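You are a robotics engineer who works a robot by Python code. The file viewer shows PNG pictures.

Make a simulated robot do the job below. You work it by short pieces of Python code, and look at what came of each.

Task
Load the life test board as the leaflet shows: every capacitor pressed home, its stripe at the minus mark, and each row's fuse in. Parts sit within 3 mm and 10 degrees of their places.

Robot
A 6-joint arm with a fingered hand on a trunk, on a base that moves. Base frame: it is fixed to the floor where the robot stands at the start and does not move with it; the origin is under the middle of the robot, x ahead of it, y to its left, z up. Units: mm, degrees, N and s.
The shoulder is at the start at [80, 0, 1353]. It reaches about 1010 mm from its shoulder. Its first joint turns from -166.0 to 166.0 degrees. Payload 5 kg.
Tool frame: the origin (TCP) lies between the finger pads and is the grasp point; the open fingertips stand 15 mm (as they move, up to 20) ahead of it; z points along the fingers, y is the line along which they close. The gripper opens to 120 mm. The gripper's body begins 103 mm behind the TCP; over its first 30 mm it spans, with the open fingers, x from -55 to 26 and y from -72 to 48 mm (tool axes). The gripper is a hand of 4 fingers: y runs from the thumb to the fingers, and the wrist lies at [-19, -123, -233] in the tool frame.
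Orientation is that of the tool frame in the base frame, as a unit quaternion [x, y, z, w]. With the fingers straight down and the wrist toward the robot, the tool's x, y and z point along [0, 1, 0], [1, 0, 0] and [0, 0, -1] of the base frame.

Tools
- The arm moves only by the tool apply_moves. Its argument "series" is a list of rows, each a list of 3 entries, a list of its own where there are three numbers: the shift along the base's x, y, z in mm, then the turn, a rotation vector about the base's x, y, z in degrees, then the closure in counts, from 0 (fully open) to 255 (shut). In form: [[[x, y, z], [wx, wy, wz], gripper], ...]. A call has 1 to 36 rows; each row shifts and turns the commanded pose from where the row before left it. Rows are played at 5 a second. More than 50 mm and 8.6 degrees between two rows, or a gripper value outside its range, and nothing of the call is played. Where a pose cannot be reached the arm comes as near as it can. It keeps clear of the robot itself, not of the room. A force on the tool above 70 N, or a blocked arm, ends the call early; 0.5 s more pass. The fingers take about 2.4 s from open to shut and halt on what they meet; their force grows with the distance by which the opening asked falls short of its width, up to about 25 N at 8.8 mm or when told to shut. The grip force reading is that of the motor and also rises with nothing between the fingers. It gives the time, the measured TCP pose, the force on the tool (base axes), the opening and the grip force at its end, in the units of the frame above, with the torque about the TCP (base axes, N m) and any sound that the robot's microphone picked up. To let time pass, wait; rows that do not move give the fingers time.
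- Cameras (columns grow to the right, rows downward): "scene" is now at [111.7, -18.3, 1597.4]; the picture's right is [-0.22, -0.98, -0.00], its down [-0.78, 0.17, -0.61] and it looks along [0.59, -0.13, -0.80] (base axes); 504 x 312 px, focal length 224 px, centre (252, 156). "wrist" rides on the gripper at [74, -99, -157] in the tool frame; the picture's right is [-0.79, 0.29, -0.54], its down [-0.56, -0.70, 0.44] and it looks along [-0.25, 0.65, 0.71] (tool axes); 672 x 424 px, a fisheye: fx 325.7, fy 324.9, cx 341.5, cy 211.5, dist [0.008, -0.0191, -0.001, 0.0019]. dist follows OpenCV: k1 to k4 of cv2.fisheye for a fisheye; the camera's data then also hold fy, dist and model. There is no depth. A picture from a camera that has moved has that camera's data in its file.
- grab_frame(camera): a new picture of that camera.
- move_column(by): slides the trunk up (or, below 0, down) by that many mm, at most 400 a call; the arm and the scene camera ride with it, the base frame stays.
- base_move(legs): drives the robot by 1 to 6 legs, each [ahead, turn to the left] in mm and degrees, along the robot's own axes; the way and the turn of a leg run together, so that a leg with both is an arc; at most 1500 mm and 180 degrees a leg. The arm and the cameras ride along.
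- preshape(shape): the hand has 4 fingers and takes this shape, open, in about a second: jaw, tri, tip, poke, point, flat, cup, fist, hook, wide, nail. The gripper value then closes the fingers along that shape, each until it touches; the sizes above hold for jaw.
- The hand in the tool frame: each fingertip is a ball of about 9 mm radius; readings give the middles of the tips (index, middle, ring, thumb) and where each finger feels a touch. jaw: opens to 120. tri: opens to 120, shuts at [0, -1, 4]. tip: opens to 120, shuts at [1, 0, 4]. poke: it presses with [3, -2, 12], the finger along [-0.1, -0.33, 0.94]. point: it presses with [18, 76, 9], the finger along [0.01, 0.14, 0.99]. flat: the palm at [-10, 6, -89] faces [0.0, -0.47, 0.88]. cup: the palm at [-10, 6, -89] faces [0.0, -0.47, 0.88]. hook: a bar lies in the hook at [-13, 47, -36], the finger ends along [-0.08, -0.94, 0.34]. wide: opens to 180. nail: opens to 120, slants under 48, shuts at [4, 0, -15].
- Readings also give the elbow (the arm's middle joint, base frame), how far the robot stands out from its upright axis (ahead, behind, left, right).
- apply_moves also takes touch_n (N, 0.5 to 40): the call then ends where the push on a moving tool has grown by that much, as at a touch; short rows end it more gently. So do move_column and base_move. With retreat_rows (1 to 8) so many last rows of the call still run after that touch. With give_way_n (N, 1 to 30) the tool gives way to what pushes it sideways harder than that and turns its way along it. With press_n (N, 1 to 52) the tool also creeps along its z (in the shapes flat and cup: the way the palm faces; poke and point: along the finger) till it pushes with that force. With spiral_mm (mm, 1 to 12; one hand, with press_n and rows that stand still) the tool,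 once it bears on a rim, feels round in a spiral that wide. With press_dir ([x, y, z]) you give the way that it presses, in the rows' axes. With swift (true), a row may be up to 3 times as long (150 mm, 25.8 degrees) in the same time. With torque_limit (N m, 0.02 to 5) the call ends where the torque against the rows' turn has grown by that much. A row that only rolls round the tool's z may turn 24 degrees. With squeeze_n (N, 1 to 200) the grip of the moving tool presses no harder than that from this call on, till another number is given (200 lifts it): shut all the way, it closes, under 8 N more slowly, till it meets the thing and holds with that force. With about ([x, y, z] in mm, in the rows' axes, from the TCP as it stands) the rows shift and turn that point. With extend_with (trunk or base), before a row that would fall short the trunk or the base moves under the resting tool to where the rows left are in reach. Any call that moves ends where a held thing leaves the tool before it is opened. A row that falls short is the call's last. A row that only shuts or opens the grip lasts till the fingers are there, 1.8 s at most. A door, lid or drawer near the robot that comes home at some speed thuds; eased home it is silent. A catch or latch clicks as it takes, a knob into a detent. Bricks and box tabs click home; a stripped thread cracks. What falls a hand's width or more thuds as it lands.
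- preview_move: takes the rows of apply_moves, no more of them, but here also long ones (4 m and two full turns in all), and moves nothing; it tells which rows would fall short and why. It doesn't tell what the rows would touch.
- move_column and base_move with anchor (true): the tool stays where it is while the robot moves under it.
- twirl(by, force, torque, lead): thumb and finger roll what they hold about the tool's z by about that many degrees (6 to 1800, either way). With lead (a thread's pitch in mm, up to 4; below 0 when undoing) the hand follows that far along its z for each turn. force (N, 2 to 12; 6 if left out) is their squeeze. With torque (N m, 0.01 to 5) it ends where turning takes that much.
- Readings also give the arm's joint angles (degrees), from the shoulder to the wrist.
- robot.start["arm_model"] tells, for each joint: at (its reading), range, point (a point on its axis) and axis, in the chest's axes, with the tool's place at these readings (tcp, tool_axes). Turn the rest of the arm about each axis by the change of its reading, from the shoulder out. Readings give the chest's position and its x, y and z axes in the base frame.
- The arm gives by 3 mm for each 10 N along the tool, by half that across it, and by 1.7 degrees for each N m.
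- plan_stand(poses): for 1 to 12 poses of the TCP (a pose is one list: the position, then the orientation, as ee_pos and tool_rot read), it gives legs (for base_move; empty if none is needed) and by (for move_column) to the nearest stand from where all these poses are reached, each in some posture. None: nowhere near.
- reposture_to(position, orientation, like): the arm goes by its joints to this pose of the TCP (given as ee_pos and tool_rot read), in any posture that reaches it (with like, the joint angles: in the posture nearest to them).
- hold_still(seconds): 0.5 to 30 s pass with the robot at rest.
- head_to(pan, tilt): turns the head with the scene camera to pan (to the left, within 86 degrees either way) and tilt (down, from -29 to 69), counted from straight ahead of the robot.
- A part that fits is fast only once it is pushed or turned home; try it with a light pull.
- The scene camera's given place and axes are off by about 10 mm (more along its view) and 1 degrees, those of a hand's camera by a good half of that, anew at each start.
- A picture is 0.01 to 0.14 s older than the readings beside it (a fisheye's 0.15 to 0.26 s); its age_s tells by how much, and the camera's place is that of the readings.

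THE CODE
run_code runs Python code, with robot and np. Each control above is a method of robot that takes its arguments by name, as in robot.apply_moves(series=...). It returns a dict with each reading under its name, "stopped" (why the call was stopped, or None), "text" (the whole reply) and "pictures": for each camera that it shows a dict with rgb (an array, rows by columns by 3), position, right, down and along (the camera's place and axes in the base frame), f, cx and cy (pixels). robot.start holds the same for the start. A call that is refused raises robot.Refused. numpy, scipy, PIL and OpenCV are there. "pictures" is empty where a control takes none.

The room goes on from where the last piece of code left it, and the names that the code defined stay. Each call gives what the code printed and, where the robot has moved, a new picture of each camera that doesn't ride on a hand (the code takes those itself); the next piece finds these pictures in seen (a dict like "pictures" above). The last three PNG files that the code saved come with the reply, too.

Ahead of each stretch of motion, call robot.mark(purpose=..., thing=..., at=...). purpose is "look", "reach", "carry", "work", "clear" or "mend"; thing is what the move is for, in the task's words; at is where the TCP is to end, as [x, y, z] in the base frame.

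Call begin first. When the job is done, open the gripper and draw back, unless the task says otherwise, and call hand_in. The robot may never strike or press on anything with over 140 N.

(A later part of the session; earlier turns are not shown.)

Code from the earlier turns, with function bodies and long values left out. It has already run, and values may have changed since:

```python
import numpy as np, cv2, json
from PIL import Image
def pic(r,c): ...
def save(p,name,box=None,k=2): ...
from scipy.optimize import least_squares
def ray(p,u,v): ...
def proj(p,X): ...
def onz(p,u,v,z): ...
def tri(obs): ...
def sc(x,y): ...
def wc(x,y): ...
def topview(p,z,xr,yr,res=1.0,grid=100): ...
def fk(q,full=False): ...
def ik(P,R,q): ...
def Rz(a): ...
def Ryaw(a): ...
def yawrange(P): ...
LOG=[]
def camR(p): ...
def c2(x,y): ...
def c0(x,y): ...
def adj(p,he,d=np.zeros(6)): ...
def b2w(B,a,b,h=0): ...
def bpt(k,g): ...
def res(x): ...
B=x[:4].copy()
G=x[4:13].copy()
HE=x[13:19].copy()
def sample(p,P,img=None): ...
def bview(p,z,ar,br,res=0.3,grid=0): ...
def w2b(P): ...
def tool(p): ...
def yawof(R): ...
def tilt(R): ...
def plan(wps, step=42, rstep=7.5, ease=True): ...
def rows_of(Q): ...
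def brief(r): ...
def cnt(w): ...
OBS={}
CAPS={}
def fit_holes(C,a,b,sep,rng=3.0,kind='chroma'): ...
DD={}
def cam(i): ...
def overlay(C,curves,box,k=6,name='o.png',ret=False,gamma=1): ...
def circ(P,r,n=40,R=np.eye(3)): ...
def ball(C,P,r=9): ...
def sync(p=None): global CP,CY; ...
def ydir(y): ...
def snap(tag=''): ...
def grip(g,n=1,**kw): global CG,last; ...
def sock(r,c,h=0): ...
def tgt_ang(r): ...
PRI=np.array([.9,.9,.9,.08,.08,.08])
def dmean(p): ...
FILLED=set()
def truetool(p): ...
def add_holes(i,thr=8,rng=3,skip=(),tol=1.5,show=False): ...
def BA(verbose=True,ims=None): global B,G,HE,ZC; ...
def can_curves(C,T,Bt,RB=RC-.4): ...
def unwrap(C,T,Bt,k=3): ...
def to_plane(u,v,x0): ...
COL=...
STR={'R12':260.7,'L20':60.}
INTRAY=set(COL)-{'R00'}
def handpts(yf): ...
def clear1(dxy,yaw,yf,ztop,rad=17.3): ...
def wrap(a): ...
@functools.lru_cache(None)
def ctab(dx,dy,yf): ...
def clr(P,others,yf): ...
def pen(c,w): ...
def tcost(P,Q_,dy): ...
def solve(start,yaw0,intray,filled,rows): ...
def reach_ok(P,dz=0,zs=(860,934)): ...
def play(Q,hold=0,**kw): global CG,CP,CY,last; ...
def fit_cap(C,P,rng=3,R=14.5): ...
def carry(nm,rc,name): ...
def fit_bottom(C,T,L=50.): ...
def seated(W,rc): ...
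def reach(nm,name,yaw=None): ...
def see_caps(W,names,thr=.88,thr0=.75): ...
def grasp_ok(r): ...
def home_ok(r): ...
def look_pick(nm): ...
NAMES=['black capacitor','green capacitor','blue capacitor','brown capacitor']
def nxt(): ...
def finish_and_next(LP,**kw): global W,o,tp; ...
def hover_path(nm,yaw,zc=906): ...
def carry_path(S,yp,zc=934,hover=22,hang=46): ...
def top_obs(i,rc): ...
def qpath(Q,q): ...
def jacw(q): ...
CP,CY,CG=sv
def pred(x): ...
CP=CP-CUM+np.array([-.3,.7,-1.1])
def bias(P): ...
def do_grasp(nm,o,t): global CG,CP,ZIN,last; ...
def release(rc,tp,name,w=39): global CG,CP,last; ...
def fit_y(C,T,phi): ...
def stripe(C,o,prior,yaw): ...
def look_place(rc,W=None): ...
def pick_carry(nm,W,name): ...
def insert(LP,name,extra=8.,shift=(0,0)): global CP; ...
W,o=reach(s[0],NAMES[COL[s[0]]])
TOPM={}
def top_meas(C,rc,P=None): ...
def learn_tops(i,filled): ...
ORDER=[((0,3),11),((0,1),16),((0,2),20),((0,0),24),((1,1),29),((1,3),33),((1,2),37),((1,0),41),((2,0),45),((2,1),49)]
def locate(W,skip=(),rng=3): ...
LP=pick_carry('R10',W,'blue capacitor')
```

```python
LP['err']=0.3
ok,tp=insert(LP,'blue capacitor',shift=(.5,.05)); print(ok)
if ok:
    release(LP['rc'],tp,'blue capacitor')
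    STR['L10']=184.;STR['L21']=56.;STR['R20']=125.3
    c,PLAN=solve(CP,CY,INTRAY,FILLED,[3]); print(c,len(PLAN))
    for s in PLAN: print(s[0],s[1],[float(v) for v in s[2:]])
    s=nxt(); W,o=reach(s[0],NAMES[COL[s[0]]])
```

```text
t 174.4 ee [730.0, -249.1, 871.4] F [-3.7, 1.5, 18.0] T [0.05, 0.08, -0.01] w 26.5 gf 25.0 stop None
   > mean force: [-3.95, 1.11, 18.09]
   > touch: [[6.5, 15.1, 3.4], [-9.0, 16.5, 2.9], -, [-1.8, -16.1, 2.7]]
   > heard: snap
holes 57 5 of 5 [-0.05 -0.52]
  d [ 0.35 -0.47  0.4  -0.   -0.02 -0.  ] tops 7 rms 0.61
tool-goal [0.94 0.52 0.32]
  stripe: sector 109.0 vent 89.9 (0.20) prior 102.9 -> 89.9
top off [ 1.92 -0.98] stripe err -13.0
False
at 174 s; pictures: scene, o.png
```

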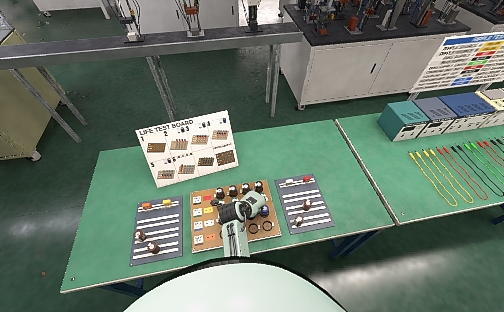

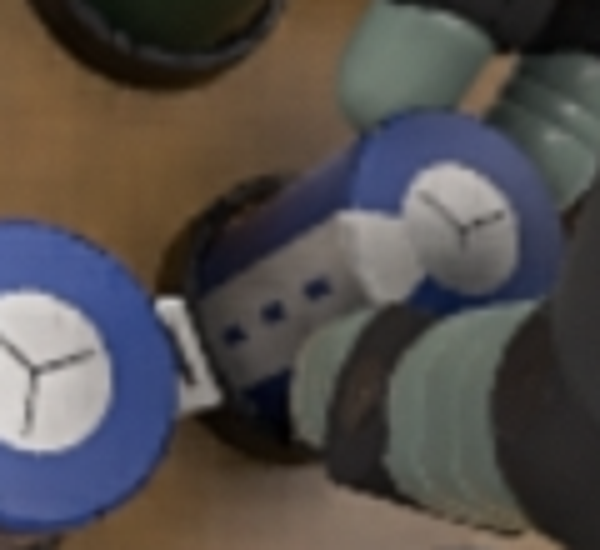

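```python
release(LP['rc'],tp,'blue capacitor')
W=snap('released'); locate(W); C=cam(W['i'])
o_=fit_cap(C,sock(2,2,50),R=14); print(o_[0]-sock(2,2,50),o_[1:]); o_=stripe(C,o_,tgt_ang(2),CY)
T=sock(2,2,50)
overlay(C,[(c[0],(255,0,0)) for c in can_curves(C,T,T-[0,0,50])]+[(circ(T,9.2,24),(0,255,0)),(T+np.outer(np.arange(10,18),ydir(tgt_ang(2))),(0,255,255))],(265,232,385,342),5,gamma=.8)
STR['L10']=184.;STR['L21']=56.;STR['R20']=125.3
c,PLAN=solve(CP,CY,INTRAY,FILLED,[3]); print(c,len(PLAN))
for s in PLAN: print(s[0],s[1],[float(v) for v in s[2:]])
```

```text
t 176.1 ee [729.8, -248.8, 872.4] F [-1.0, 0.1, -0.7] T [-0.03, -0.01, -0.01] w 40.3 gf 0.1 stop None
holes 58 5 of 5 [-0.34 -0.62]
  d [ 0.29 -1.62  1.09  0.04 -0.04 -0.03] tops 8 rms 0.45
[0.02 0.29 0.  ] (np.float64(102.83825629745155), np.float64(0.9395291681673705), np.float64(0.6009354134866755))
  stripe: sector 102.8 vent 101.9 (0.37) prior 102.9 -> 102.4
96.23012743815522 4
R11 (3, 3) [-25.0, -89.7, 21.8, 33.6]
R20 (3, 2) [-85.0, 72.6, 40.0, 9.0]
L21 (3, 0) [85.0, -48.1, 11.6, 14.7]
L10 (3, 1) [-40.0, 58.9, 40.0, 3.7]
at 176 s; pictures: scene, o.png
```

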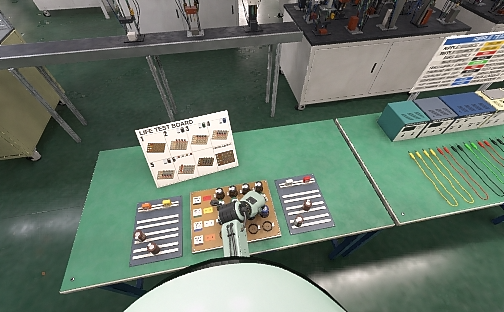

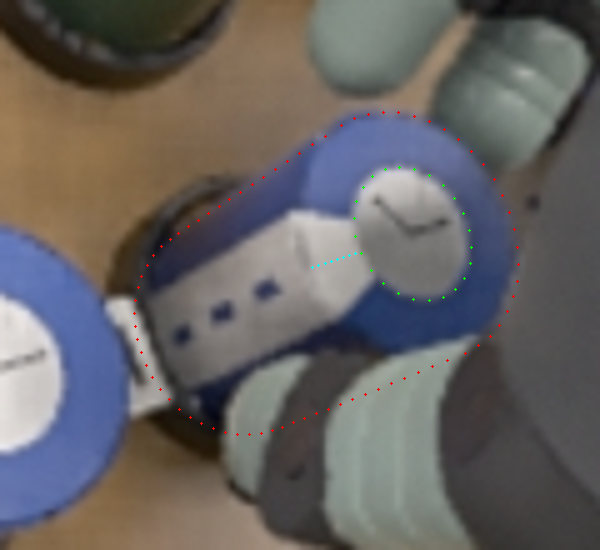

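```python
s=nxt(); W,o=reach(s[0],NAMES[COL[s[0]]])
```

```text
9 -25.0 every row is in reach
t 178.4 ee [779.8, -502.3, 889.6] F [-0.3, 0.2, 1.0] T [0.0, 0.0, 0.01] w 43.1 gf 0.2 stop None
   > mean force: [0.39, -0.21, -0.34]
[43.7, 6.0, 0.0, 87.5, 3.0, -56.7, -4.8]
  caps R11 [ 0.6 -0.2] 348/348 | R20 [-0.1  0.3] 127/125
holes 59 1 of 1 [ 0.01 -0.04]
  d [-0.12 -0.37  0.74  0.05 -0.04  0.  ] tops 1 rms 1.4
R11 at [ 780.98 -504.03  863.28] off model [ 0.62 -0.26] stripe 347.7 was 347.7 score [0.93 0.9 ] | tool-cmd [-0.61  1.6   1.89] yaw -25.12 -25.0 [0.22 0.16]
at 178 s; pictures: scene, h.png
```

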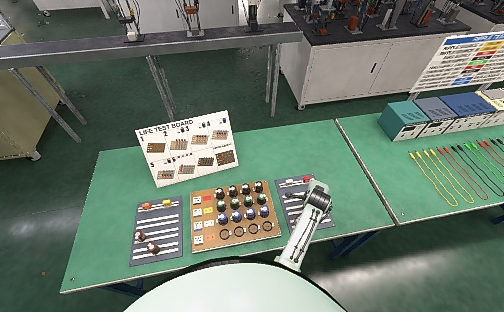

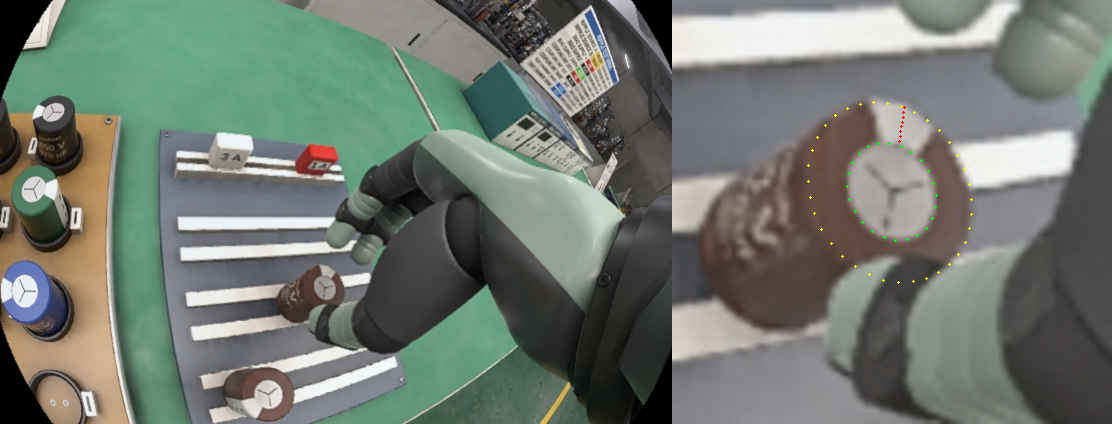

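```python
ALPHA=np.array([.25,.25,.5])
LP=pick_carry('R11',W,'brown capacitor')
```

```text
stripe: sector 347.7 vent 347.2 (0.36) prior 347.7 -> 347.4
t 180.9 ee [781.6, -500.6, 859.6] F [-0.8, 0.6, 0.1] T [0.01, 0.03, 0.01] w 25.9 gf 17.8 stop None
   > mean force: [0.1, -0.03, 0.09]
   > touch: [[7.0, 15.0, 4.4], [-8.7, 16.7, 3.5], -, [0.2, -15.8, 2.4]]
[[10.4, 20.4, 4.7], [-12.1, 22.9, 4.2], [-32.6, -7.8, -70.4], [-0.1, -22.9, 3.4]]
  caps R20 [0.2 0.2] 127/125
  d [-0.24  0.4   0.65  0.    0.    0.02] tops 1 rms 0.14
tool-cmd [1.24 1.98 0.56]
11 -89.5 every row is in reach
t 183.6 ee [684.4, -321.6, 890.7] F [-0.4, 0.2, -1.3] T [-0.01, 0.01, 0.01] w 24.9 gf 17.4 stop None
   > mean force: [0.32, -0.05, -0.89]
   > touch: [[7.3, 14.4, 5.2], [-9.1, 17.2, 4.8], -, [0.1, -15.7, 3.5]]
[4.8, -0.4, 0.0, 94.8, -37.2, -99.2, 94.6]
holes 61 1 of 1 [-0.24  0.48]
  d [-0.7   0.33  1.44 -0.02  0.02  0.06] tops 3 rms 0.38
  stripe: sector 276.1 vent 281.4 (0.42) prior 282.9 -> 278.8
in hand [-2.2   1.35 -4.62] stripe err -4.2 score [0.76 0.56] top-socket [-0.65  0.6  70.27] tool-cmd [ 0.36  0.24 -2.36] tilt [-0.22  0.01]
at 184 s; pictures: scene, o.png
```

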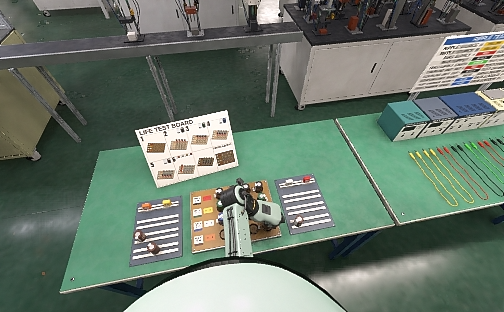

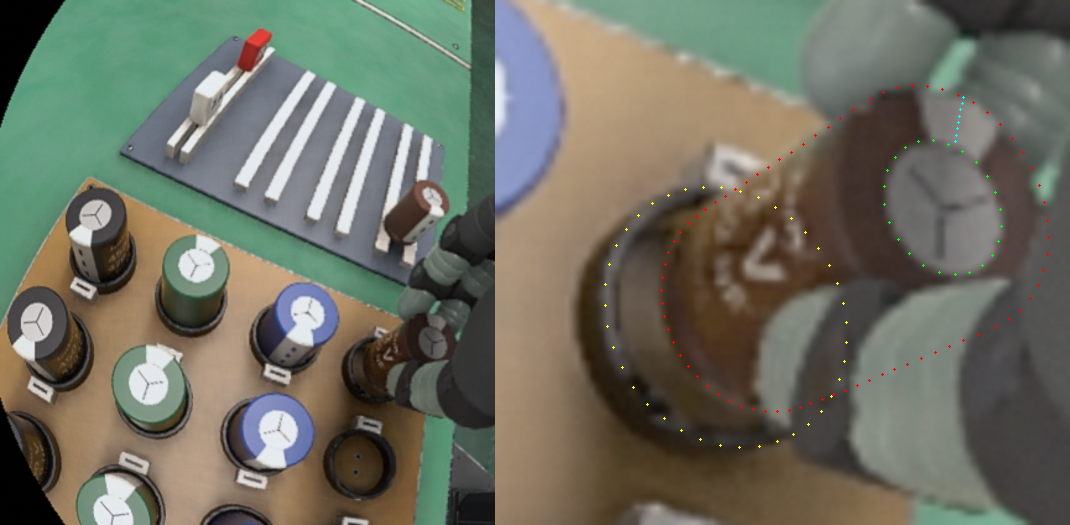

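```python
LP['err']=-2.0
finish_and_next(LP)
```

```text
t 186.2 ee [687.7, -322.7, 868.0] F [-1.6, -1.3, 12.0] T [-0.07, 0.04, -0.06] w 26.7 gf 25.3 stop None
   > mean force: [-1.86, -1.15, 11.81]
   > touch: [[8.1, 14.7, 4.0], [-9.1, 17.7, 3.9], -, [0.2, -15.6, 2.6]]
   > heard: snap
holes 62 1 of 1 [-0.3   0.69]
  d [ 0.6  -0.42  0.4  -0.03  0.04  0.12] tops 3 rms 0.44
tool-goal [ 0.98  0.07 -1.71]
  stripe: sector 278.7 vent 283.4 (0.41) prior 282.9 -> 281.0
top off [0.65 0.46] stripe err -1.9
t 187.9 ee [687.6, -322.4, 868.5] F [0.8, -0.1, 0.8] T [0.02, 0.02, 0.02] w 39.8 gf 0.0 stop None
next R20 (3, 2)
6 -85.0 every row is in reach
t 189.7 ee [709.2, -460.3, 885.0] F [0.0, 0.5, 0.0] T [0.02, 0.04, 0.01] w 41.3 gf 0.0 stop None
   > mean force: [0.1, -0.54, -0.03]
[25.8, 2.1, 0.0, 91.3, -35.7, -83.2, 74.9]
  caps R20 [-0.2  0.2] 112/125
  d [ 0.43 -0.01  0.18 -0.01 -0.    0.  ] tops 0 rms 0.03
R20 at [ 706.79 -459.47  863.28] off model [-0.08  0.07] stripe 112.9 was 125.3 score [0.9  0.85] | tool-cmd [ 2.28 -1.12 -2.38] yaw -84.95 -85.0 [-0.1  0.1]
at 190 s; pictures: scene, h.png
```

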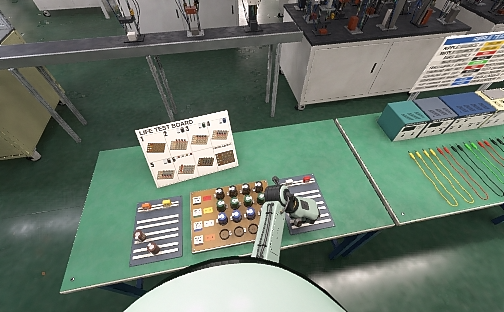

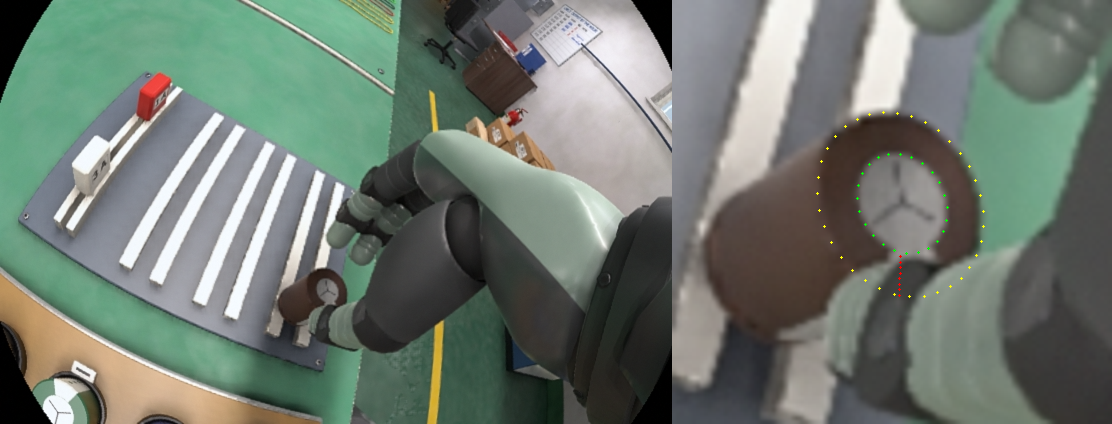

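```python
LP=pick_carry('R20',W,'brown capacitor')
```

```text
stripe: sector 112.9 vent 126.3 (0.35) prior 125.3 -> 126.3
t 192.2 ee [708.2, -459.4, 860.0] F [-0.2, -0.7, 0.2] T [-0.07, 0.02, 0.0] w 24.4 gf 18.7 stop None
   > mean force: [-0.05, -0.16, 0.03]
   > touch: [[5.9, 14.4, 5.0], [-8.8, 16.3, 4.3], -, [-0.4, -16.6, 4.3]]
[[10.3, 20.1, 5.5], [-12.1, 21.6, 5.1], [-33.1, -7.8, -72.4], [0.1, -24.2, 2.8]]
  caps 
tool-cmd [ 0.71 -0.23 -0.29]
22 71.6 every row is in reach
t 197.1 ee [668.8, -264.4, 893.3] F [0.2, 0.3, -0.2] T [0.01, 0.0, 0.0] w 24.2 gf 25.0 stop None
   > mean force: [-0.08, -0.11, -0.76]
   > touch: [[7.3, 13.5, 4.2], [-9.2, 16.6, 4.2], -, [-1.2, -15.9, 3.1]]
[33.7, -0.3, 0.0, 95.4, 37.0, -94.8, -87.7]
holes 65 4 of 4 [ 0.54 -0.78]
  d [-0.12  0.14  1.32  0.02 -0.02 -0.01] tops 0 rms 0.37
  stripe: sector 284.1 vent 282.4 (0.43) prior 282.9 -> 282.4
in hand [-2.77  0.73 -5.05] stripe err -0.5 score [0.9  0.83] top-socket [ 3.3  -0.8  74.01] tool-cmd [2.11 0.58 0.97] tilt [-0.21  0.11]
at 197 s; pictures: scene, o.png
```

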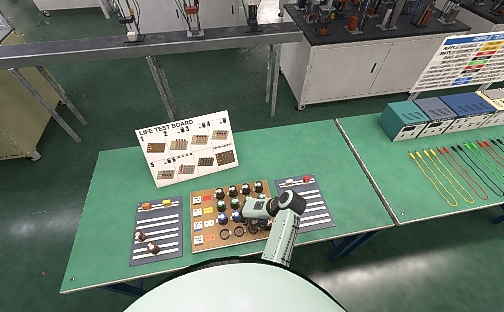

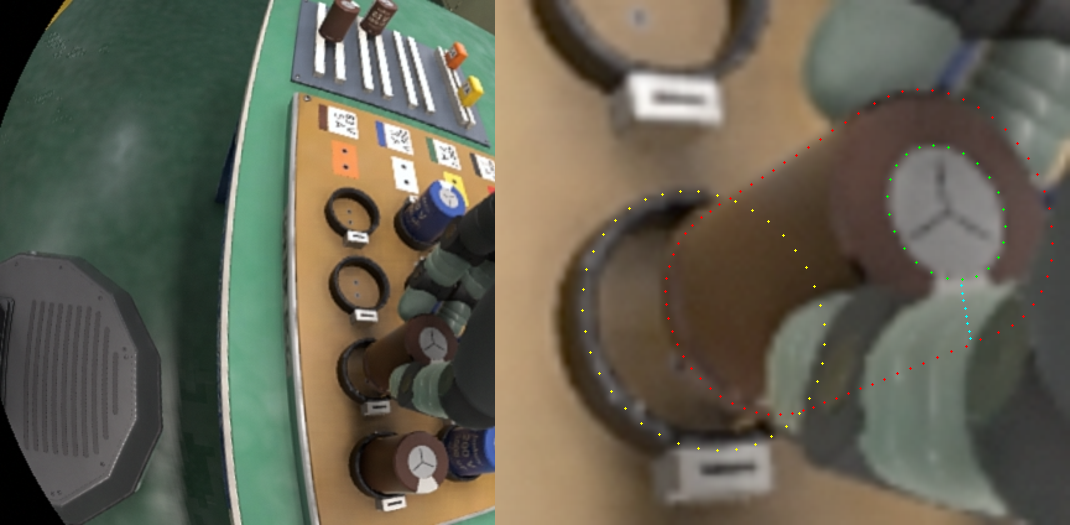

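```python
ALPHA=np.array([.55,.4,.5])
finish_and_next(LP)
ALPHA=np.array([.3,.3,.4])
```

```text
t 199.9 ee [665.5, -264.8, 868.6] F [-0.1, 1.0, 16.3] T [0.02, -0.05, -0.02] w 24.4 gf 25.3 stop None
   > mean force: [0.31, 1.29, 15.48]
   > touch: [[7.3, 14.5, 3.4], [-9.3, 17.4, 3.9], -, [-2.1, -18.1, 3.7]]
   > heard: snap
holes 66 3 of 3 [ 0.4  -1.08]
  d [ 0.39 -0.23  0.66  0.03 -0.02 -0.07] tops 0 rms 0.27
tool-goal [-0.15 -0.39 -0.83]
  stripe: sector 282.7 vent 282.4 (0.42) prior 282.9 -> 282.4
top off [-0.03 -0.57] stripe err -0.5
t 201.6 ee [665.4, -264.0, 869.8] F [0.0, 0.1, 0.0] T [0.01, 0.04, -0.01] w 40.3 gf 0.0 stop None
next L21 (3, 0)
13 85.0 every row is in reach
t 204.7 ee [569.2, 132.6, 889.3] F [0.0, 0.0, -0.4] T [0.0, 0.0, 0.02] w 43.3 gf 0.1 stop None
   > mean force: [-0.13, 0.04, -0.36]
[-29.1, 2.0, 0.0, 92.1, 25.6, -67.1, -45.9]
  caps L21 [-0.   0.3] 55/56
  d [ 0.61 -0.51  0.56 -0.01 -0.   -0.  ] tops 0 rms 0.03
L21 at [570.71 135.14 863.28] off model [ 0.01 -0.01] stripe 55.6 was 56.0 score [0.95 0.91] | tool-cmd [-2.01 -2.43  1.3 ] yaw 85.06 85.0 [-0.19  0.13]
at 205 s; pictures: scene, h.png
```

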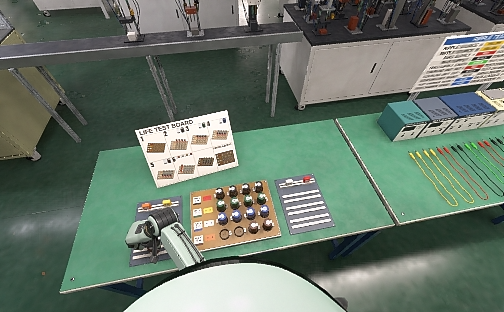

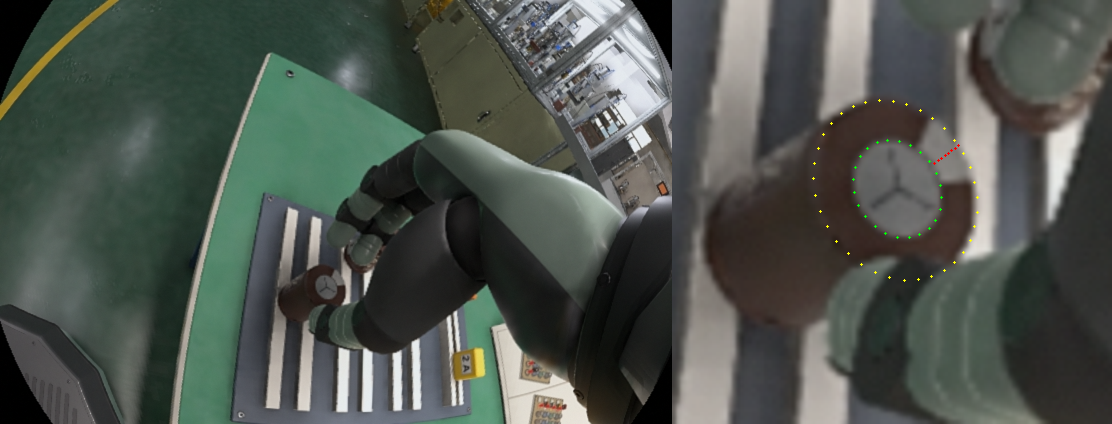

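```python
ALPHA=np.array([.45,.45,.4])
LP=pick_carry('L21',W,'brown capacitor')
ALPHA=np.array([.3,.3,.4])
```

```text
stripe: sector 55.6 vent 56.0 (0.33) prior 56.0 -> 55.8
t 207.2 ee [567.1, 134.4, 861.2] F [0.4, -0.5, -1.1] T [-0.02, 0.02, -0.02] w 29.6 gf 17.8 stop None
   > mean force: [-0.06, -0.01, 0.02]
   > touch: [[7.9, 13.9, 4.0], [-8.7, 17.1, 4.2], -, [-1.1, -16.8, 2.9]]
[[10.4, 20.0, 4.1], [-10.9, 23.1, 4.9], [-32.2, -7.7, -68.5], [0.1, -23.2, 3.1]]
  caps 
tool-cmd [-2.31  0.36  1.59]
19 -47.9 every row is in reach
t 211.5 ee [643.3, -138.4, 893.8] F [0.1, -0.1, -0.6] T [0.01, 0.01, 0.03] w 25.1 gf 24.9 stop None
   > mean force: [0.01, -0.31, -1.32]
   > touch: [[8.2, 14.1, 4.0], [-9.6, 16.9, 3.6], -, [-3.2, -17.3, 3.3]]
[-24.1, -7.9, 0.0, 103.2, -37.0, -92.3, 83.8]
holes 69 4 of 4 [0.31 1.48]
  d [-0.92 -0.34  0.58 -0.04  0.04  0.02] tops 5 rms 0.53
  stripe: sector 283.9 vent 282.9 (0.39) prior 282.9 -> 283.4
in hand [-3.19 -0.12 -4.1 ] stripe err 0.5 score [0.9  0.78] top-socket [-2.04  2.64 72.63] tool-cmd [0.64 2.62 0.52] tilt [-0.07  0.1 ]
at 212 s; pictures: scene, o.png
```

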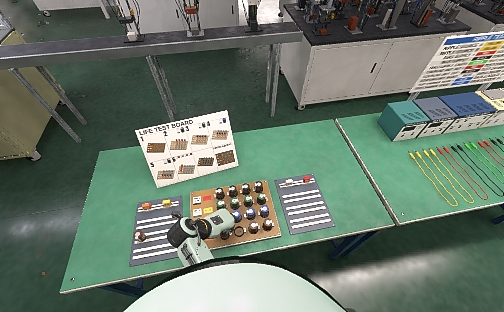

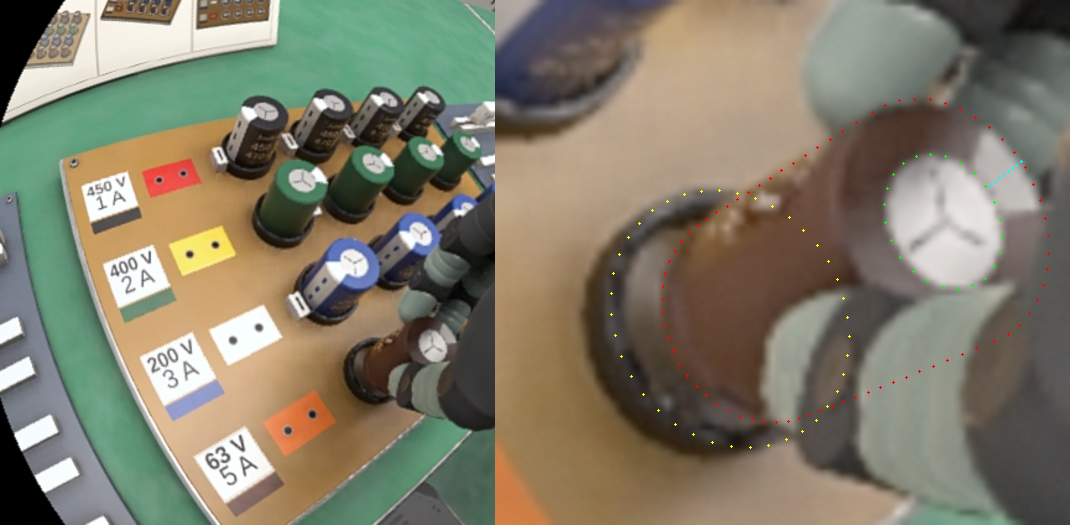

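```python
ALPHA=np.array([.4,.4,.4])
finish_and_next(LP)
```

```text
t 214.3 ee [645.3, -138.9, 869.6] F [-2.0, -1.2, 16.5] T [-0.04, 0.04, 0.0] w 25.6 gf 25.3 stop None
   > mean force: [-1.63, -1.39, 17.79]
   > touch: [[7.1, 14.3, 3.5], [-9.9, 16.6, 3.8], -, [-3.4, -16.3, 3.0]]
   > heard: snap
holes 70 4 of 4 [-0.17 -0.09]
  d [ 0.3   0.17  0.59 -0.01 -0.05 -0.01] tops 4 rms 0.58
tool-goal [0.65 1.89 0.23]
  stripe: sector 282.4 vent 283.4 (0.48) prior 282.9 -> 282.9
top off [0.6  0.61] stripe err 0.0
t 216.0 ee [644.0, -140.9, 870.4] F [-1.5, -0.6, -0.4] T [0.01, -0.01, 0.02] w 41.4 gf 0.2 stop None
next L10 (3, 1)
11 -40.0 every row is in reach
t 218.7 ee [618.0, 206.4, 887.7] F [-0.1, 0.0, -0.5] T [-0.02, 0.02, 0.04] w 44.7 gf 0.1 stop None
   > mean force: [0.13, 0.54, -0.62]
[-53.1, 31.9, 0.0, 48.4, -35.1, -92.6, 110.0]
  caps 
L10 at [617.42 206.68 863.28] off model [-0.67 -0.93] stripe 191.5 was 184.0 score [0.85 0.84] | tool-cmd [-0.39 -0.8   0.7 ] yaw -39.93 -40.0 [ 0.19 -0.1 ]
at 219 s; pictures: scene, h.png
```

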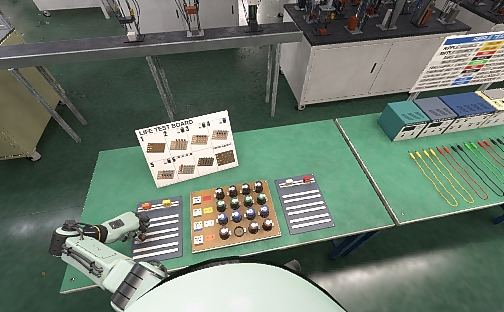

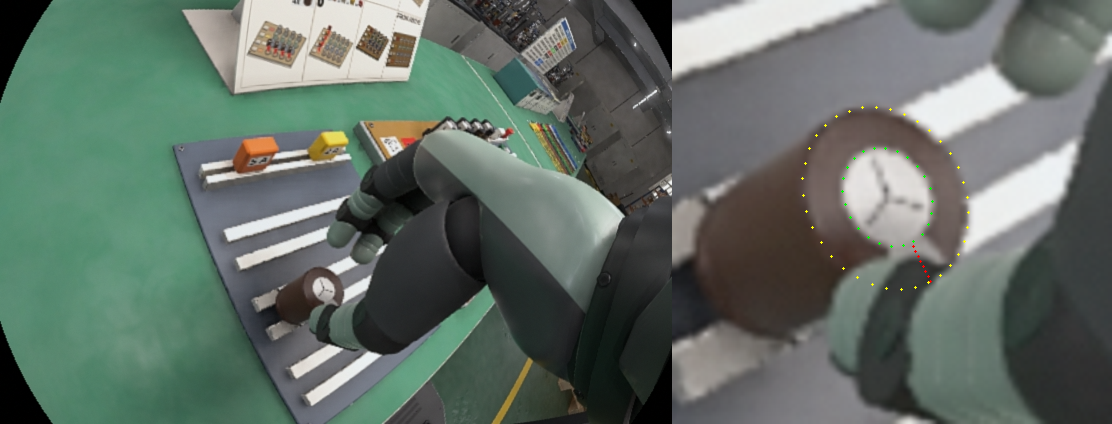

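```python
ALPHA=np.array([.3,.3,.4])
LP=pick_carry('L10',W,'brown capacitor')
```

```text
stripe: sector 191.5 vent 185.0 (0.44) prior 184.0 -> 185.0
t 221.5 ee [617.8, 205.5, 859.8] F [0.5, 0.9, -0.1] T [0.03, -0.02, -0.02] w 28.3 gf 20.2 stop None
   > mean force: [-0.01, -0.14, 0.16]
   > touch: [[8.0, 16.7, 5.2], [-8.3, 16.1, 4.2], -, [2.5, -15.6, 3.0]]
[[12.1, 23.1, 5.2], [-12.6, 21.1, 4.5], [-32.7, -8.2, -72.4], [-0.2, -23.2, 2.6]]
  caps 
tool-cmd [ 0.16 -1.72 -0.52]
15 57.9 every row is in reach
t 225.4 ee [652.4, -206.8, 891.4] F [-0.1, 0.1, -0.4] T [-0.01, -0.03, -0.01] w 26.3 gf 25.1 stop None
   > mean force: [0.35, -0.05, -0.85]
   > touch: [[7.9, 17.1, 4.3], [-8.6, 15.9, 4.3], -, [0.6, -15.8, 3.1]]
[25.1, -9.0, 0.0, 104.0, 34.5, -81.4, -69.7]
holes 73 3 of 3 [-0.2  -0.61]
  d [ 0.13 -1.27  0.39  0.   -0.04 -0.02] tops 0 rms 0.35
  stripe: sector 285.7 vent 281.4 (0.41) prior 282.9 -> 281.4
in hand [ 1.38  1.32 -5.16] stripe err -1.5 score [0.95 0.89] top-socket [-3.2  -1.39 73.13] tool-cmd [-0.81 -2.44 -0.03] tilt [-0.07 -0.07]
at 225 s; pictures: scene, o.png
```

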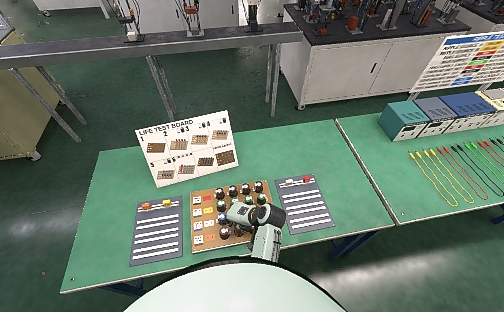

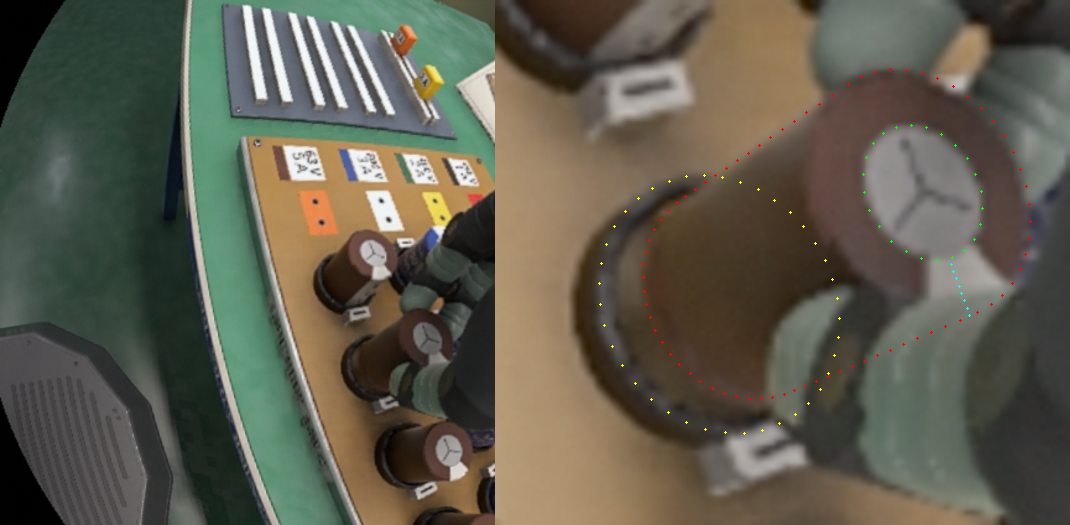

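```python
ALPHA=np.array([.4,.45,.4])
finish_and_next(LP)
def crops(items,z,k=8,half=34):
    ims=[]
    for i,a,b in items:
        C=cam(i);P=b2w(B,a,b);P[2]=z;u,v=proj(C,P).round().astype(int)
        im=overlay(C,[],(u-half,v-half,u+half,v+half),k,ret=True); cv2.putText(im,'%d (%d,%d)'%(i,u-half,v-half),(4,18),0,.6,(255,255,0),2); ims.append(im)
    return ims
a=crops([(46,-415,95),(71,-415,95),(21,-415,95),(23,-415,95)],832,5,36)
b=crops([(46,-335,95),(71,-335,95),(26,-335,95),(67,-335,95)],832,5,36)
Image.fromarray(np.vstack([np.hstack(a),np.hstack(b)])).save('o.png')
a=crops([(3,240,95),(30,240,95),(59,240,95),(63,240,95)],832,5,36)
b=crops([(13,325,95),(54,325,95),(59,325,95),(63,325,95)],832,5,36)
Image.fromarray(np.vstack([np.hstack(a),np.hstack(b)])).save('o2.png')
```

```text
t 228.2 ee [656.9, -203.8, 868.2] F [-4.9, -3.2, 17.2] T [-0.09, 0.1, 0.05] w 28.0 gf 25.5 stop None
   > mean force: [-4.79, -2.76, 17.05]
   > touch: [[8.4, 15.3, 4.0], [-8.9, 14.2, 2.3], -, [1.4, -16.5, 2.6]]
   > heard: snap
holes 74 3 of 3 [ 0.1  -0.73]
  d [-0.4  -0.01  0.58  0.04 -0.   -0.05] tops 1 rms 0.33
tool-goal [ 1.76  0.87 -0.51]
  stripe: sector 285.5 vent 282.9 (0.44) prior 282.9 -> 282.9
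top off [1.95 0.61] stripe err 0.0
t 229.9 ee [656.3, -202.4, 869.3] F [0.4, -0.2, 0.3] T [0.0, 0.01, 0.01] w 38.0 gf 0.1 stop None
at 230 s; pictures: scene, o.png, o2.png
```

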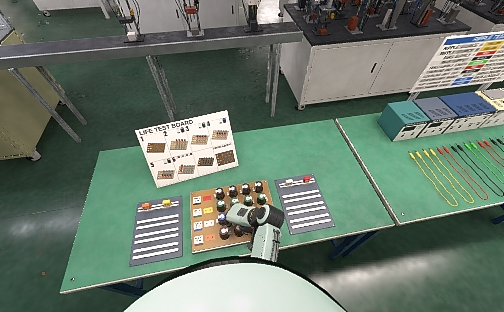

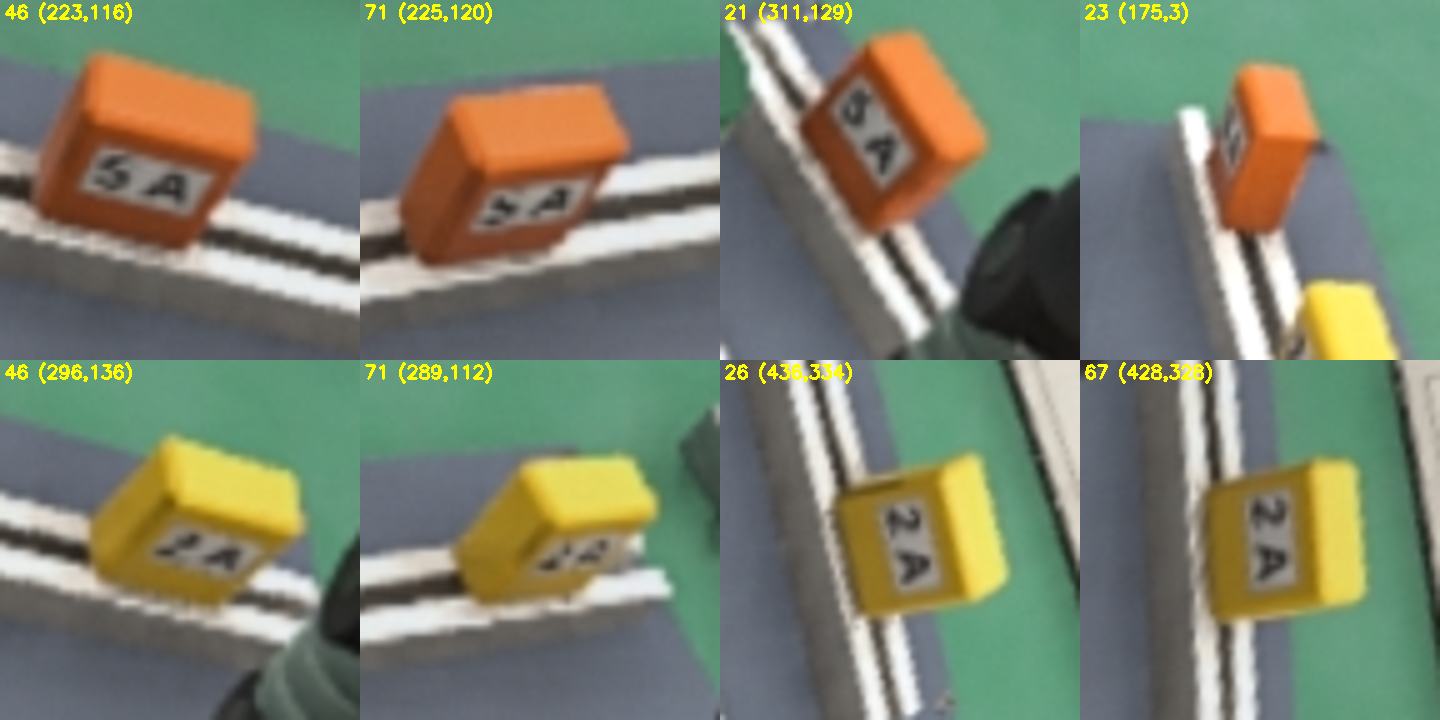

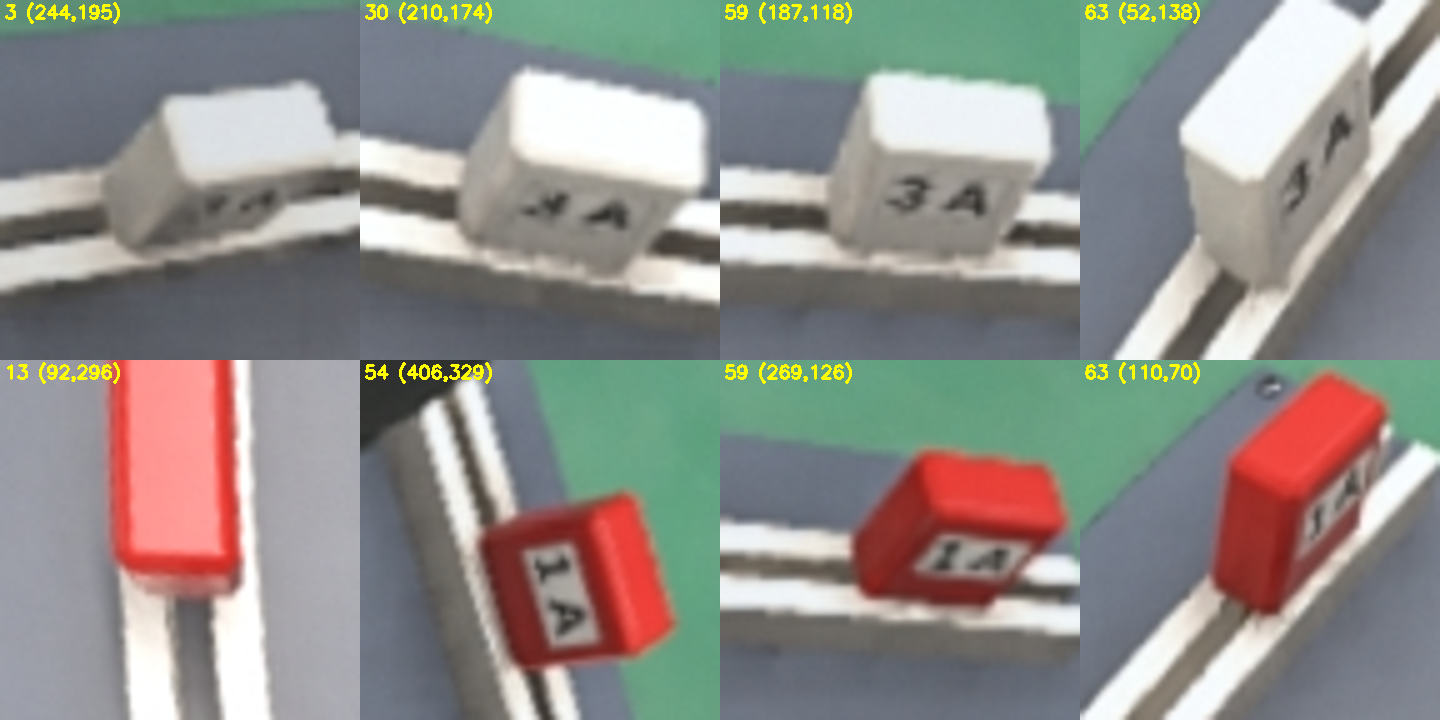

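```python
from scipy.spatial import ConvexHull
def box_pts(c,R,dim,r=1.8):
    # c: centre of the top face; R columns: long, short, up
    L,Wd,H=dim; sg=np.array([[i,j,k] for i in(-1,1) for j in(-1,1) for k in(0,1)])
    return c+(np.c_[sg[:,0]*(L/2-r),sg[:,1]*(Wd/2-r),-r-sg[:,2]*(H-2*r)])@R.T
def sil(C,c,R,dim,r=1.8,spec=None,n=7):
    V=box_pts(c,R,dim,r); o=np.array(C['position'])
    if spec is None:
        d=c-o;d/=np.linalg.norm(d);u=np.cross(d,[0,0,1.]);u/=np.linalg.norm(u);v=np.cross(d,u)
        h=ConvexHull(np.c_[(V-o)@u,(V-o)@v]/((V-o)@d)[:,None]).vertices
        spec=[(h[k],h[(k+1)%len(h)]) for k in range(len(h))]
    P=[];N=[];cen=V.mean(0)
    for i,j in spec:
        nn=np.cross(V[i]-o,V[j]-o);nn/=np.linalg.norm(nn)
        if nn@(cen-o)>0: nn=-nn
        f=np.linspace(.12,.88,n)[:,None];P.append(V[i]+(V[j]-V[i])*f+r*nn);N.append(np.tile(nn,(n,1)))
    return np.vstack(P),np.vstack(N),spec
def colmap(C,col):
    I=C['rgb'].astype(np.float32);R_,G_,B_=I[...,0],I[...,1],I[...,2];s=I.sum(-1)/3+25
    if col=='orange' or col=='red': return (R_-G_)/s*100 if col=='red' else (R_-.5*G_-.5*B_)/s*100
    if col=='yellow': return (np.minimum(R_,G_)-B_)/s*100
    return I.min(-1)
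def edges(C,img,P,N,rng=3):
    s=np.arange(-rng,rng+.01,.15); pr=sample(C,P[:,None]+N[:,None]*s[None,:,None],img)
    g=pr[:,:-6]-pr[:,6:]; k=g.argmax(1); off=s[3:-3][k]
    for m in range(len(k)):
        w=np.clip(g[m]-.6*g[m,k[m]],0,None)*(abs(s[3:-3]-off[m])<1.2); off[m]=(w*s[3:-3]).sum()/(w.sum()+1e-9)
    return proj(C,P+N*off[:,None]),g.max(1)
def RB(yaw=0): return Rz(B[3]-90+yaw)
FV={'orange':[46,71,21,23,44+(-4),73],'yellow':[46,71,26,67,23,73,40],'red':[13,54,59,63,34,50,61],'white':[30,59,34,63,50]}
FU={'orange':[-419,97,0.],'yellow':[-333,97,0.],'red':[330,97,0.],'white':[243,97,0.]}
FD=np.array([32,16,33.]);FZ=849.
def fuse_c(f,z): P=b2w(B,f[0],f[1]);P[2]=z;return P
def fit_fuses(cols,rng,free=True):
    global FD,FZ
    data=[]
    for col in cols:
        for i in FV[col]:
            C=cam(i);P,N,spec=sil(C,fuse_c(FU[col],FZ),RB(FU[col][2]),FD);uv,g=edges(C,colmap(C,col),P,N,rng)
            k=(g>.35*np.median(g))&(uv[:,1]>2)&(uv[:,1]<421);Dr=np.array([ray(C,*u) for u in uv]);data.append((col,C,spec,Dr,k))
    def f(x):
        out=[]
        for col,C,spec,Dr,k in data:
            q=x[4+3*cols.index(col):][:3];z,dim=(x[0],x[1:4]) if free else (FZ,FD)
            P,N,_=sil(C,fuse_c(q,z),RB(q[2]),dim,spec=spec);dist=np.linalg.norm(P-C['position'],axis=1)
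            out.append((((C['position']+Dr*dist[:,None]-P)*N).sum(1))[k])
        return np.concatenate(out+[.01*(x[:4]-np.r_[FZ,FD])])
    s=least_squares(f,np.r_[FZ,FD,np.ravel([FU[c] for c in cols])],loss='soft_l1',f_scale=.4)
    if free: FZ=s.x[0];FD=s.x[1:4]
    for n,c in enumerate(cols): FU[c]=s.x[4+3*n:][:3]
    print(round(FZ,1),FD,{c:np.round(FU[c],1).tolist() for c in cols},round(np.median(abs(s.fun)),2))
def tri_top(items): 
    X,e=tri([(cam(i),u0+x/5-.5,v0+y/5-.5) for i,u0,v0,x,y in items]);print(w2b(X),X[2],e);return w2b(X)
for col,it in {'orange':[(46,223,116,170,108),(71,225,120,178,126),(21,311,129,208,100),(23,175,3,197,105)],'yellow':[(46,296,136,235,127),(71,289,112,230,132),(26,436,334,255,165),(67,428,328,258,168)],'white':[(30,210,174,248,130),(59,187,118,238,115),(3,244,195,248,130)],'red':[(54,406,329,272,215),(59,269,126,272,130),(63,110,70,228,80)]}.items():
    q=tri_top(it);FU[col]=np.array([q[0],q[1],0]);FZ=q[2]+B[2]
for rng in (4,2.5,2): fit_fuses(['orange','yellow','red'],rng)
for rng in (2.5,2): fit_fuses(['white'],rng,free=False)
ims=[]
for col,i in [('orange',46),('yellow',67),('red',63),('white',59)]:
    C=cam(i);c=fuse_c(FU[col],FZ);u,v=proj(C,c-[0,0,16]).round().astype(int)
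    ims.append(overlay(C,[(sil(C,c,RB(FU[col][2]),FD)[0],(0,0,255))],(u-36,v-42,u+36,v+42),5,ret=True))
Image.fromarray(np.hstack(ims)).save('o.png')
```

```text
[-424.26   95.44   26.09] 850.1832595989149 [array([0.3, 0.5]), array([-0.3,  0.4]), array([-0.2,  0.2]), array([ 0.7, -0.5])]
[-335.25   94.59   27.92] 852.0185166169466 [array([-0.2,  0.2]), array([ 0.3, -0.7]), array([-0.1,  0.3]), array([-0.4, -0.3])]
[244.9   96.13  26.34] 850.4368779980719 [array([-0. , -0.7]), array([-0. ,  0.5]), array([0.2, 0.1])]
[335.44  95.88  26.25] 850.3495192445037 [array([-0.5, -0.2]), array([-0. ,  0.5]), array([-0.1, -1. ])]
853.7 [30.56 14.57 33.57] {'orange': [-424.5, 95.0, -0.9], 'yellow': [-334.5, 95.2, -0.7], 'red': [335.1, 95.2, -0.6]} 0.36
853.9 [30.75 14.64 33.56] {'orange': [-424.6, 94.9, -0.2], 'yellow': [-334.6, 95.2, -0.3], 'red': [335.0, 95.2, -0.5]} 0.37
853.9 [30.74 14.66 33.52] {'orange': [-424.6, 94.9, -0.2], 'yellow': [-334.6, 95.2, -0.4], 'red': [335.0, 95.1, -0.4]} 0.35
853.9 [30.74 14.66 33.52] {'white': [244.8, 94.9, -2.7]} 0.41
853.9 [30.74 14.66 33.52] {'white': [244.8, 95.0, -1.9]} 0.41
at 230 s; pictures: o.png
```

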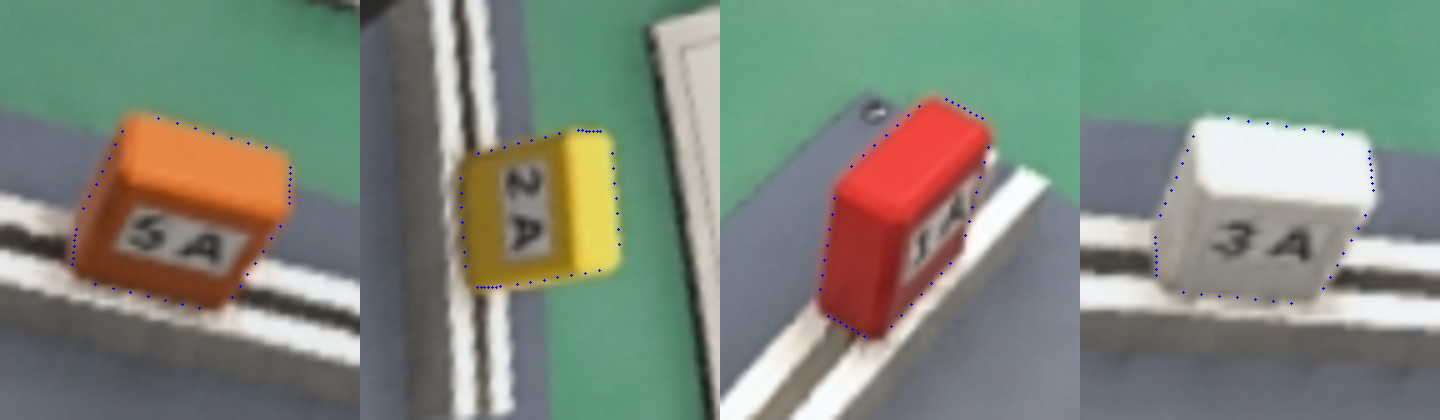

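```python
def edges(C,img,P,N,rng=3):
    s=np.arange(-rng,rng+.01,.15); pr=sample(C,P[:,None]+N[:,None]*s[None,:,None])
    g=np.linalg.norm(pr[:,:-6]-pr[:,6:],axis=-1); cm=sample(C,P[:,None]+N[:,None]*s[None,:,None],img); gc=np.clip(cm[:,:-6]-cm[:,6:],0,None)
    g=g*np.sqrt(gc/(gc.max(1,keepdims=True)+1e-6)); k=g.argmax(1); off=s[3:-3][k]
    for m in range(len(k)):
        w=np.clip(g[m]-.6*g[m,k[m]],0,None)*(abs(s[3:-3]-off[m])<1.2); off[m]=(w*s[3:-3]).sum()/(w.sum()+1e-9)
    return proj(C,P+N*off[:,None]),gc.max(1)
FV={'orange':[46,71,21,23],'yellow':[46,71,26,67,23],'red':[13,54,59,63,34],'white':[30,59,34,63,50]}
for rng in (3,2.5,2): fit_fuses(['orange','yellow','red'],rng)
for rng in (2.5,2): fit_fuses(['white'],rng,free=False)
def fuse_hover(col,zc=906):
    P=fuse_c(FU[col],FZ); yaw=B[3]; H=np.r_[P[:2],FZ+22]; d=H-CP; d[2]=0; u=d/np.linalg.norm(d); dy=yaw-CY; k=min(1,abs(dy)/60)*np.sign(dy)
    wps=[(np.r_[CP[:2],max(CP[2]+24,zc-16)],CY,CG),(np.r_[CP[:2]+u[:2]*14,zc],CY+4*k,CG),(np.r_[H[:2]-u[:2]*60,zc],yaw-10*k,CG),(np.r_[H[:2]-u[:2]*8,H[2]+12],yaw-2*k,CG),(H,yaw,CG)]
    Q=plan(wps,step=44,rstep=8.2); Q[4:,4]=round(cnt(33)); return Q
FN={'orange':'orange 5 A fuse','white':'white 3 A fuse','yellow':'yellow 2 A fuse','red':'red 1 A fuse'}
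def reach_fuse(col,zc=906):
    Q=fuse_hover(col,zc); pv=robot.preview_move(series=rows_of(Q))['text']; print(len(Q),pv.split('\n')[0])
    if not pv.startswith('every row'): print(pv); return None
    robot.mark(purpose='reach',thing=FN[col],at=[float(v) for v in fuse_c(FU[col],FZ-5)])
    r=play(Q,hold=3); print(r['fingertips'])
    W=snap('hover fuse'); locate(W); C=cam(W['i']); t,R=truetool(W); print('tool-cmd',t-CP)
    a=overlay(C,[(sil(C,fuse_c(FU[col],FZ),RB(FU[col][2]),FD)[0],(0,0,255))],(275,240,375,346),4,ret=True,gamma=.8)
    Image.fromarray(np.hstack([W['rgb'],a])).save('h.png'); return W
W=reach_fuse('orange')
```

```text
853.3 [30.89 15.12 33.73] {'orange': [-424.6, 95.0, -0.0], 'yellow': [-334.5, 95.0, -0.3], 'red': [335.2, 95.2, -0.1]} 0.32
853.3 [30.91 15.07 33.77] {'orange': [-424.6, 95.0, -0.3], 'yellow': [-334.5, 95.0, -0.5], 'red': [335.2, 95.2, -0.2]} 0.33
853.3 [30.9 15.1 33.7] {'orange': [-424.6, 95.0, -0.2], 'yellow': [-334.5, 95.0, -0.5], 'red': [335.2, 95.2, -0.1]} 0.31
853.3 [30.9 15.1 33.7] {'white': [245.0, 95.0, -1.7]} 0.42
853.3 [30.9 15.1 33.7] {'white': [245.0, 95.2, -1.2]} 0.35
13 every row is in reach
t 233.1 ee [750.6, 224.4, 875.4] F [-0.6, 0.3, -0.6] T [0.0, 0.02, 0.02] w 32.4 gf 0.1 stop None
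   > mean force: [0.51, 0.16, -0.04]
[[11.6, 26.6, 4.6], [-11.7, 25.0, 5.3], [-32.8, -7.6, -65.4], [0.1, -26.3, 4.5]]
holes 75 1 of 1 [-1.21 -0.09]
  d [ 0.16 -0.96  1.21 -0.02 -0.01 -0.01] tops 0 rms 0.03
tool-cmd [-0.23  2.37 -0.35]
at 233 s; pictures: scene, h.png
```

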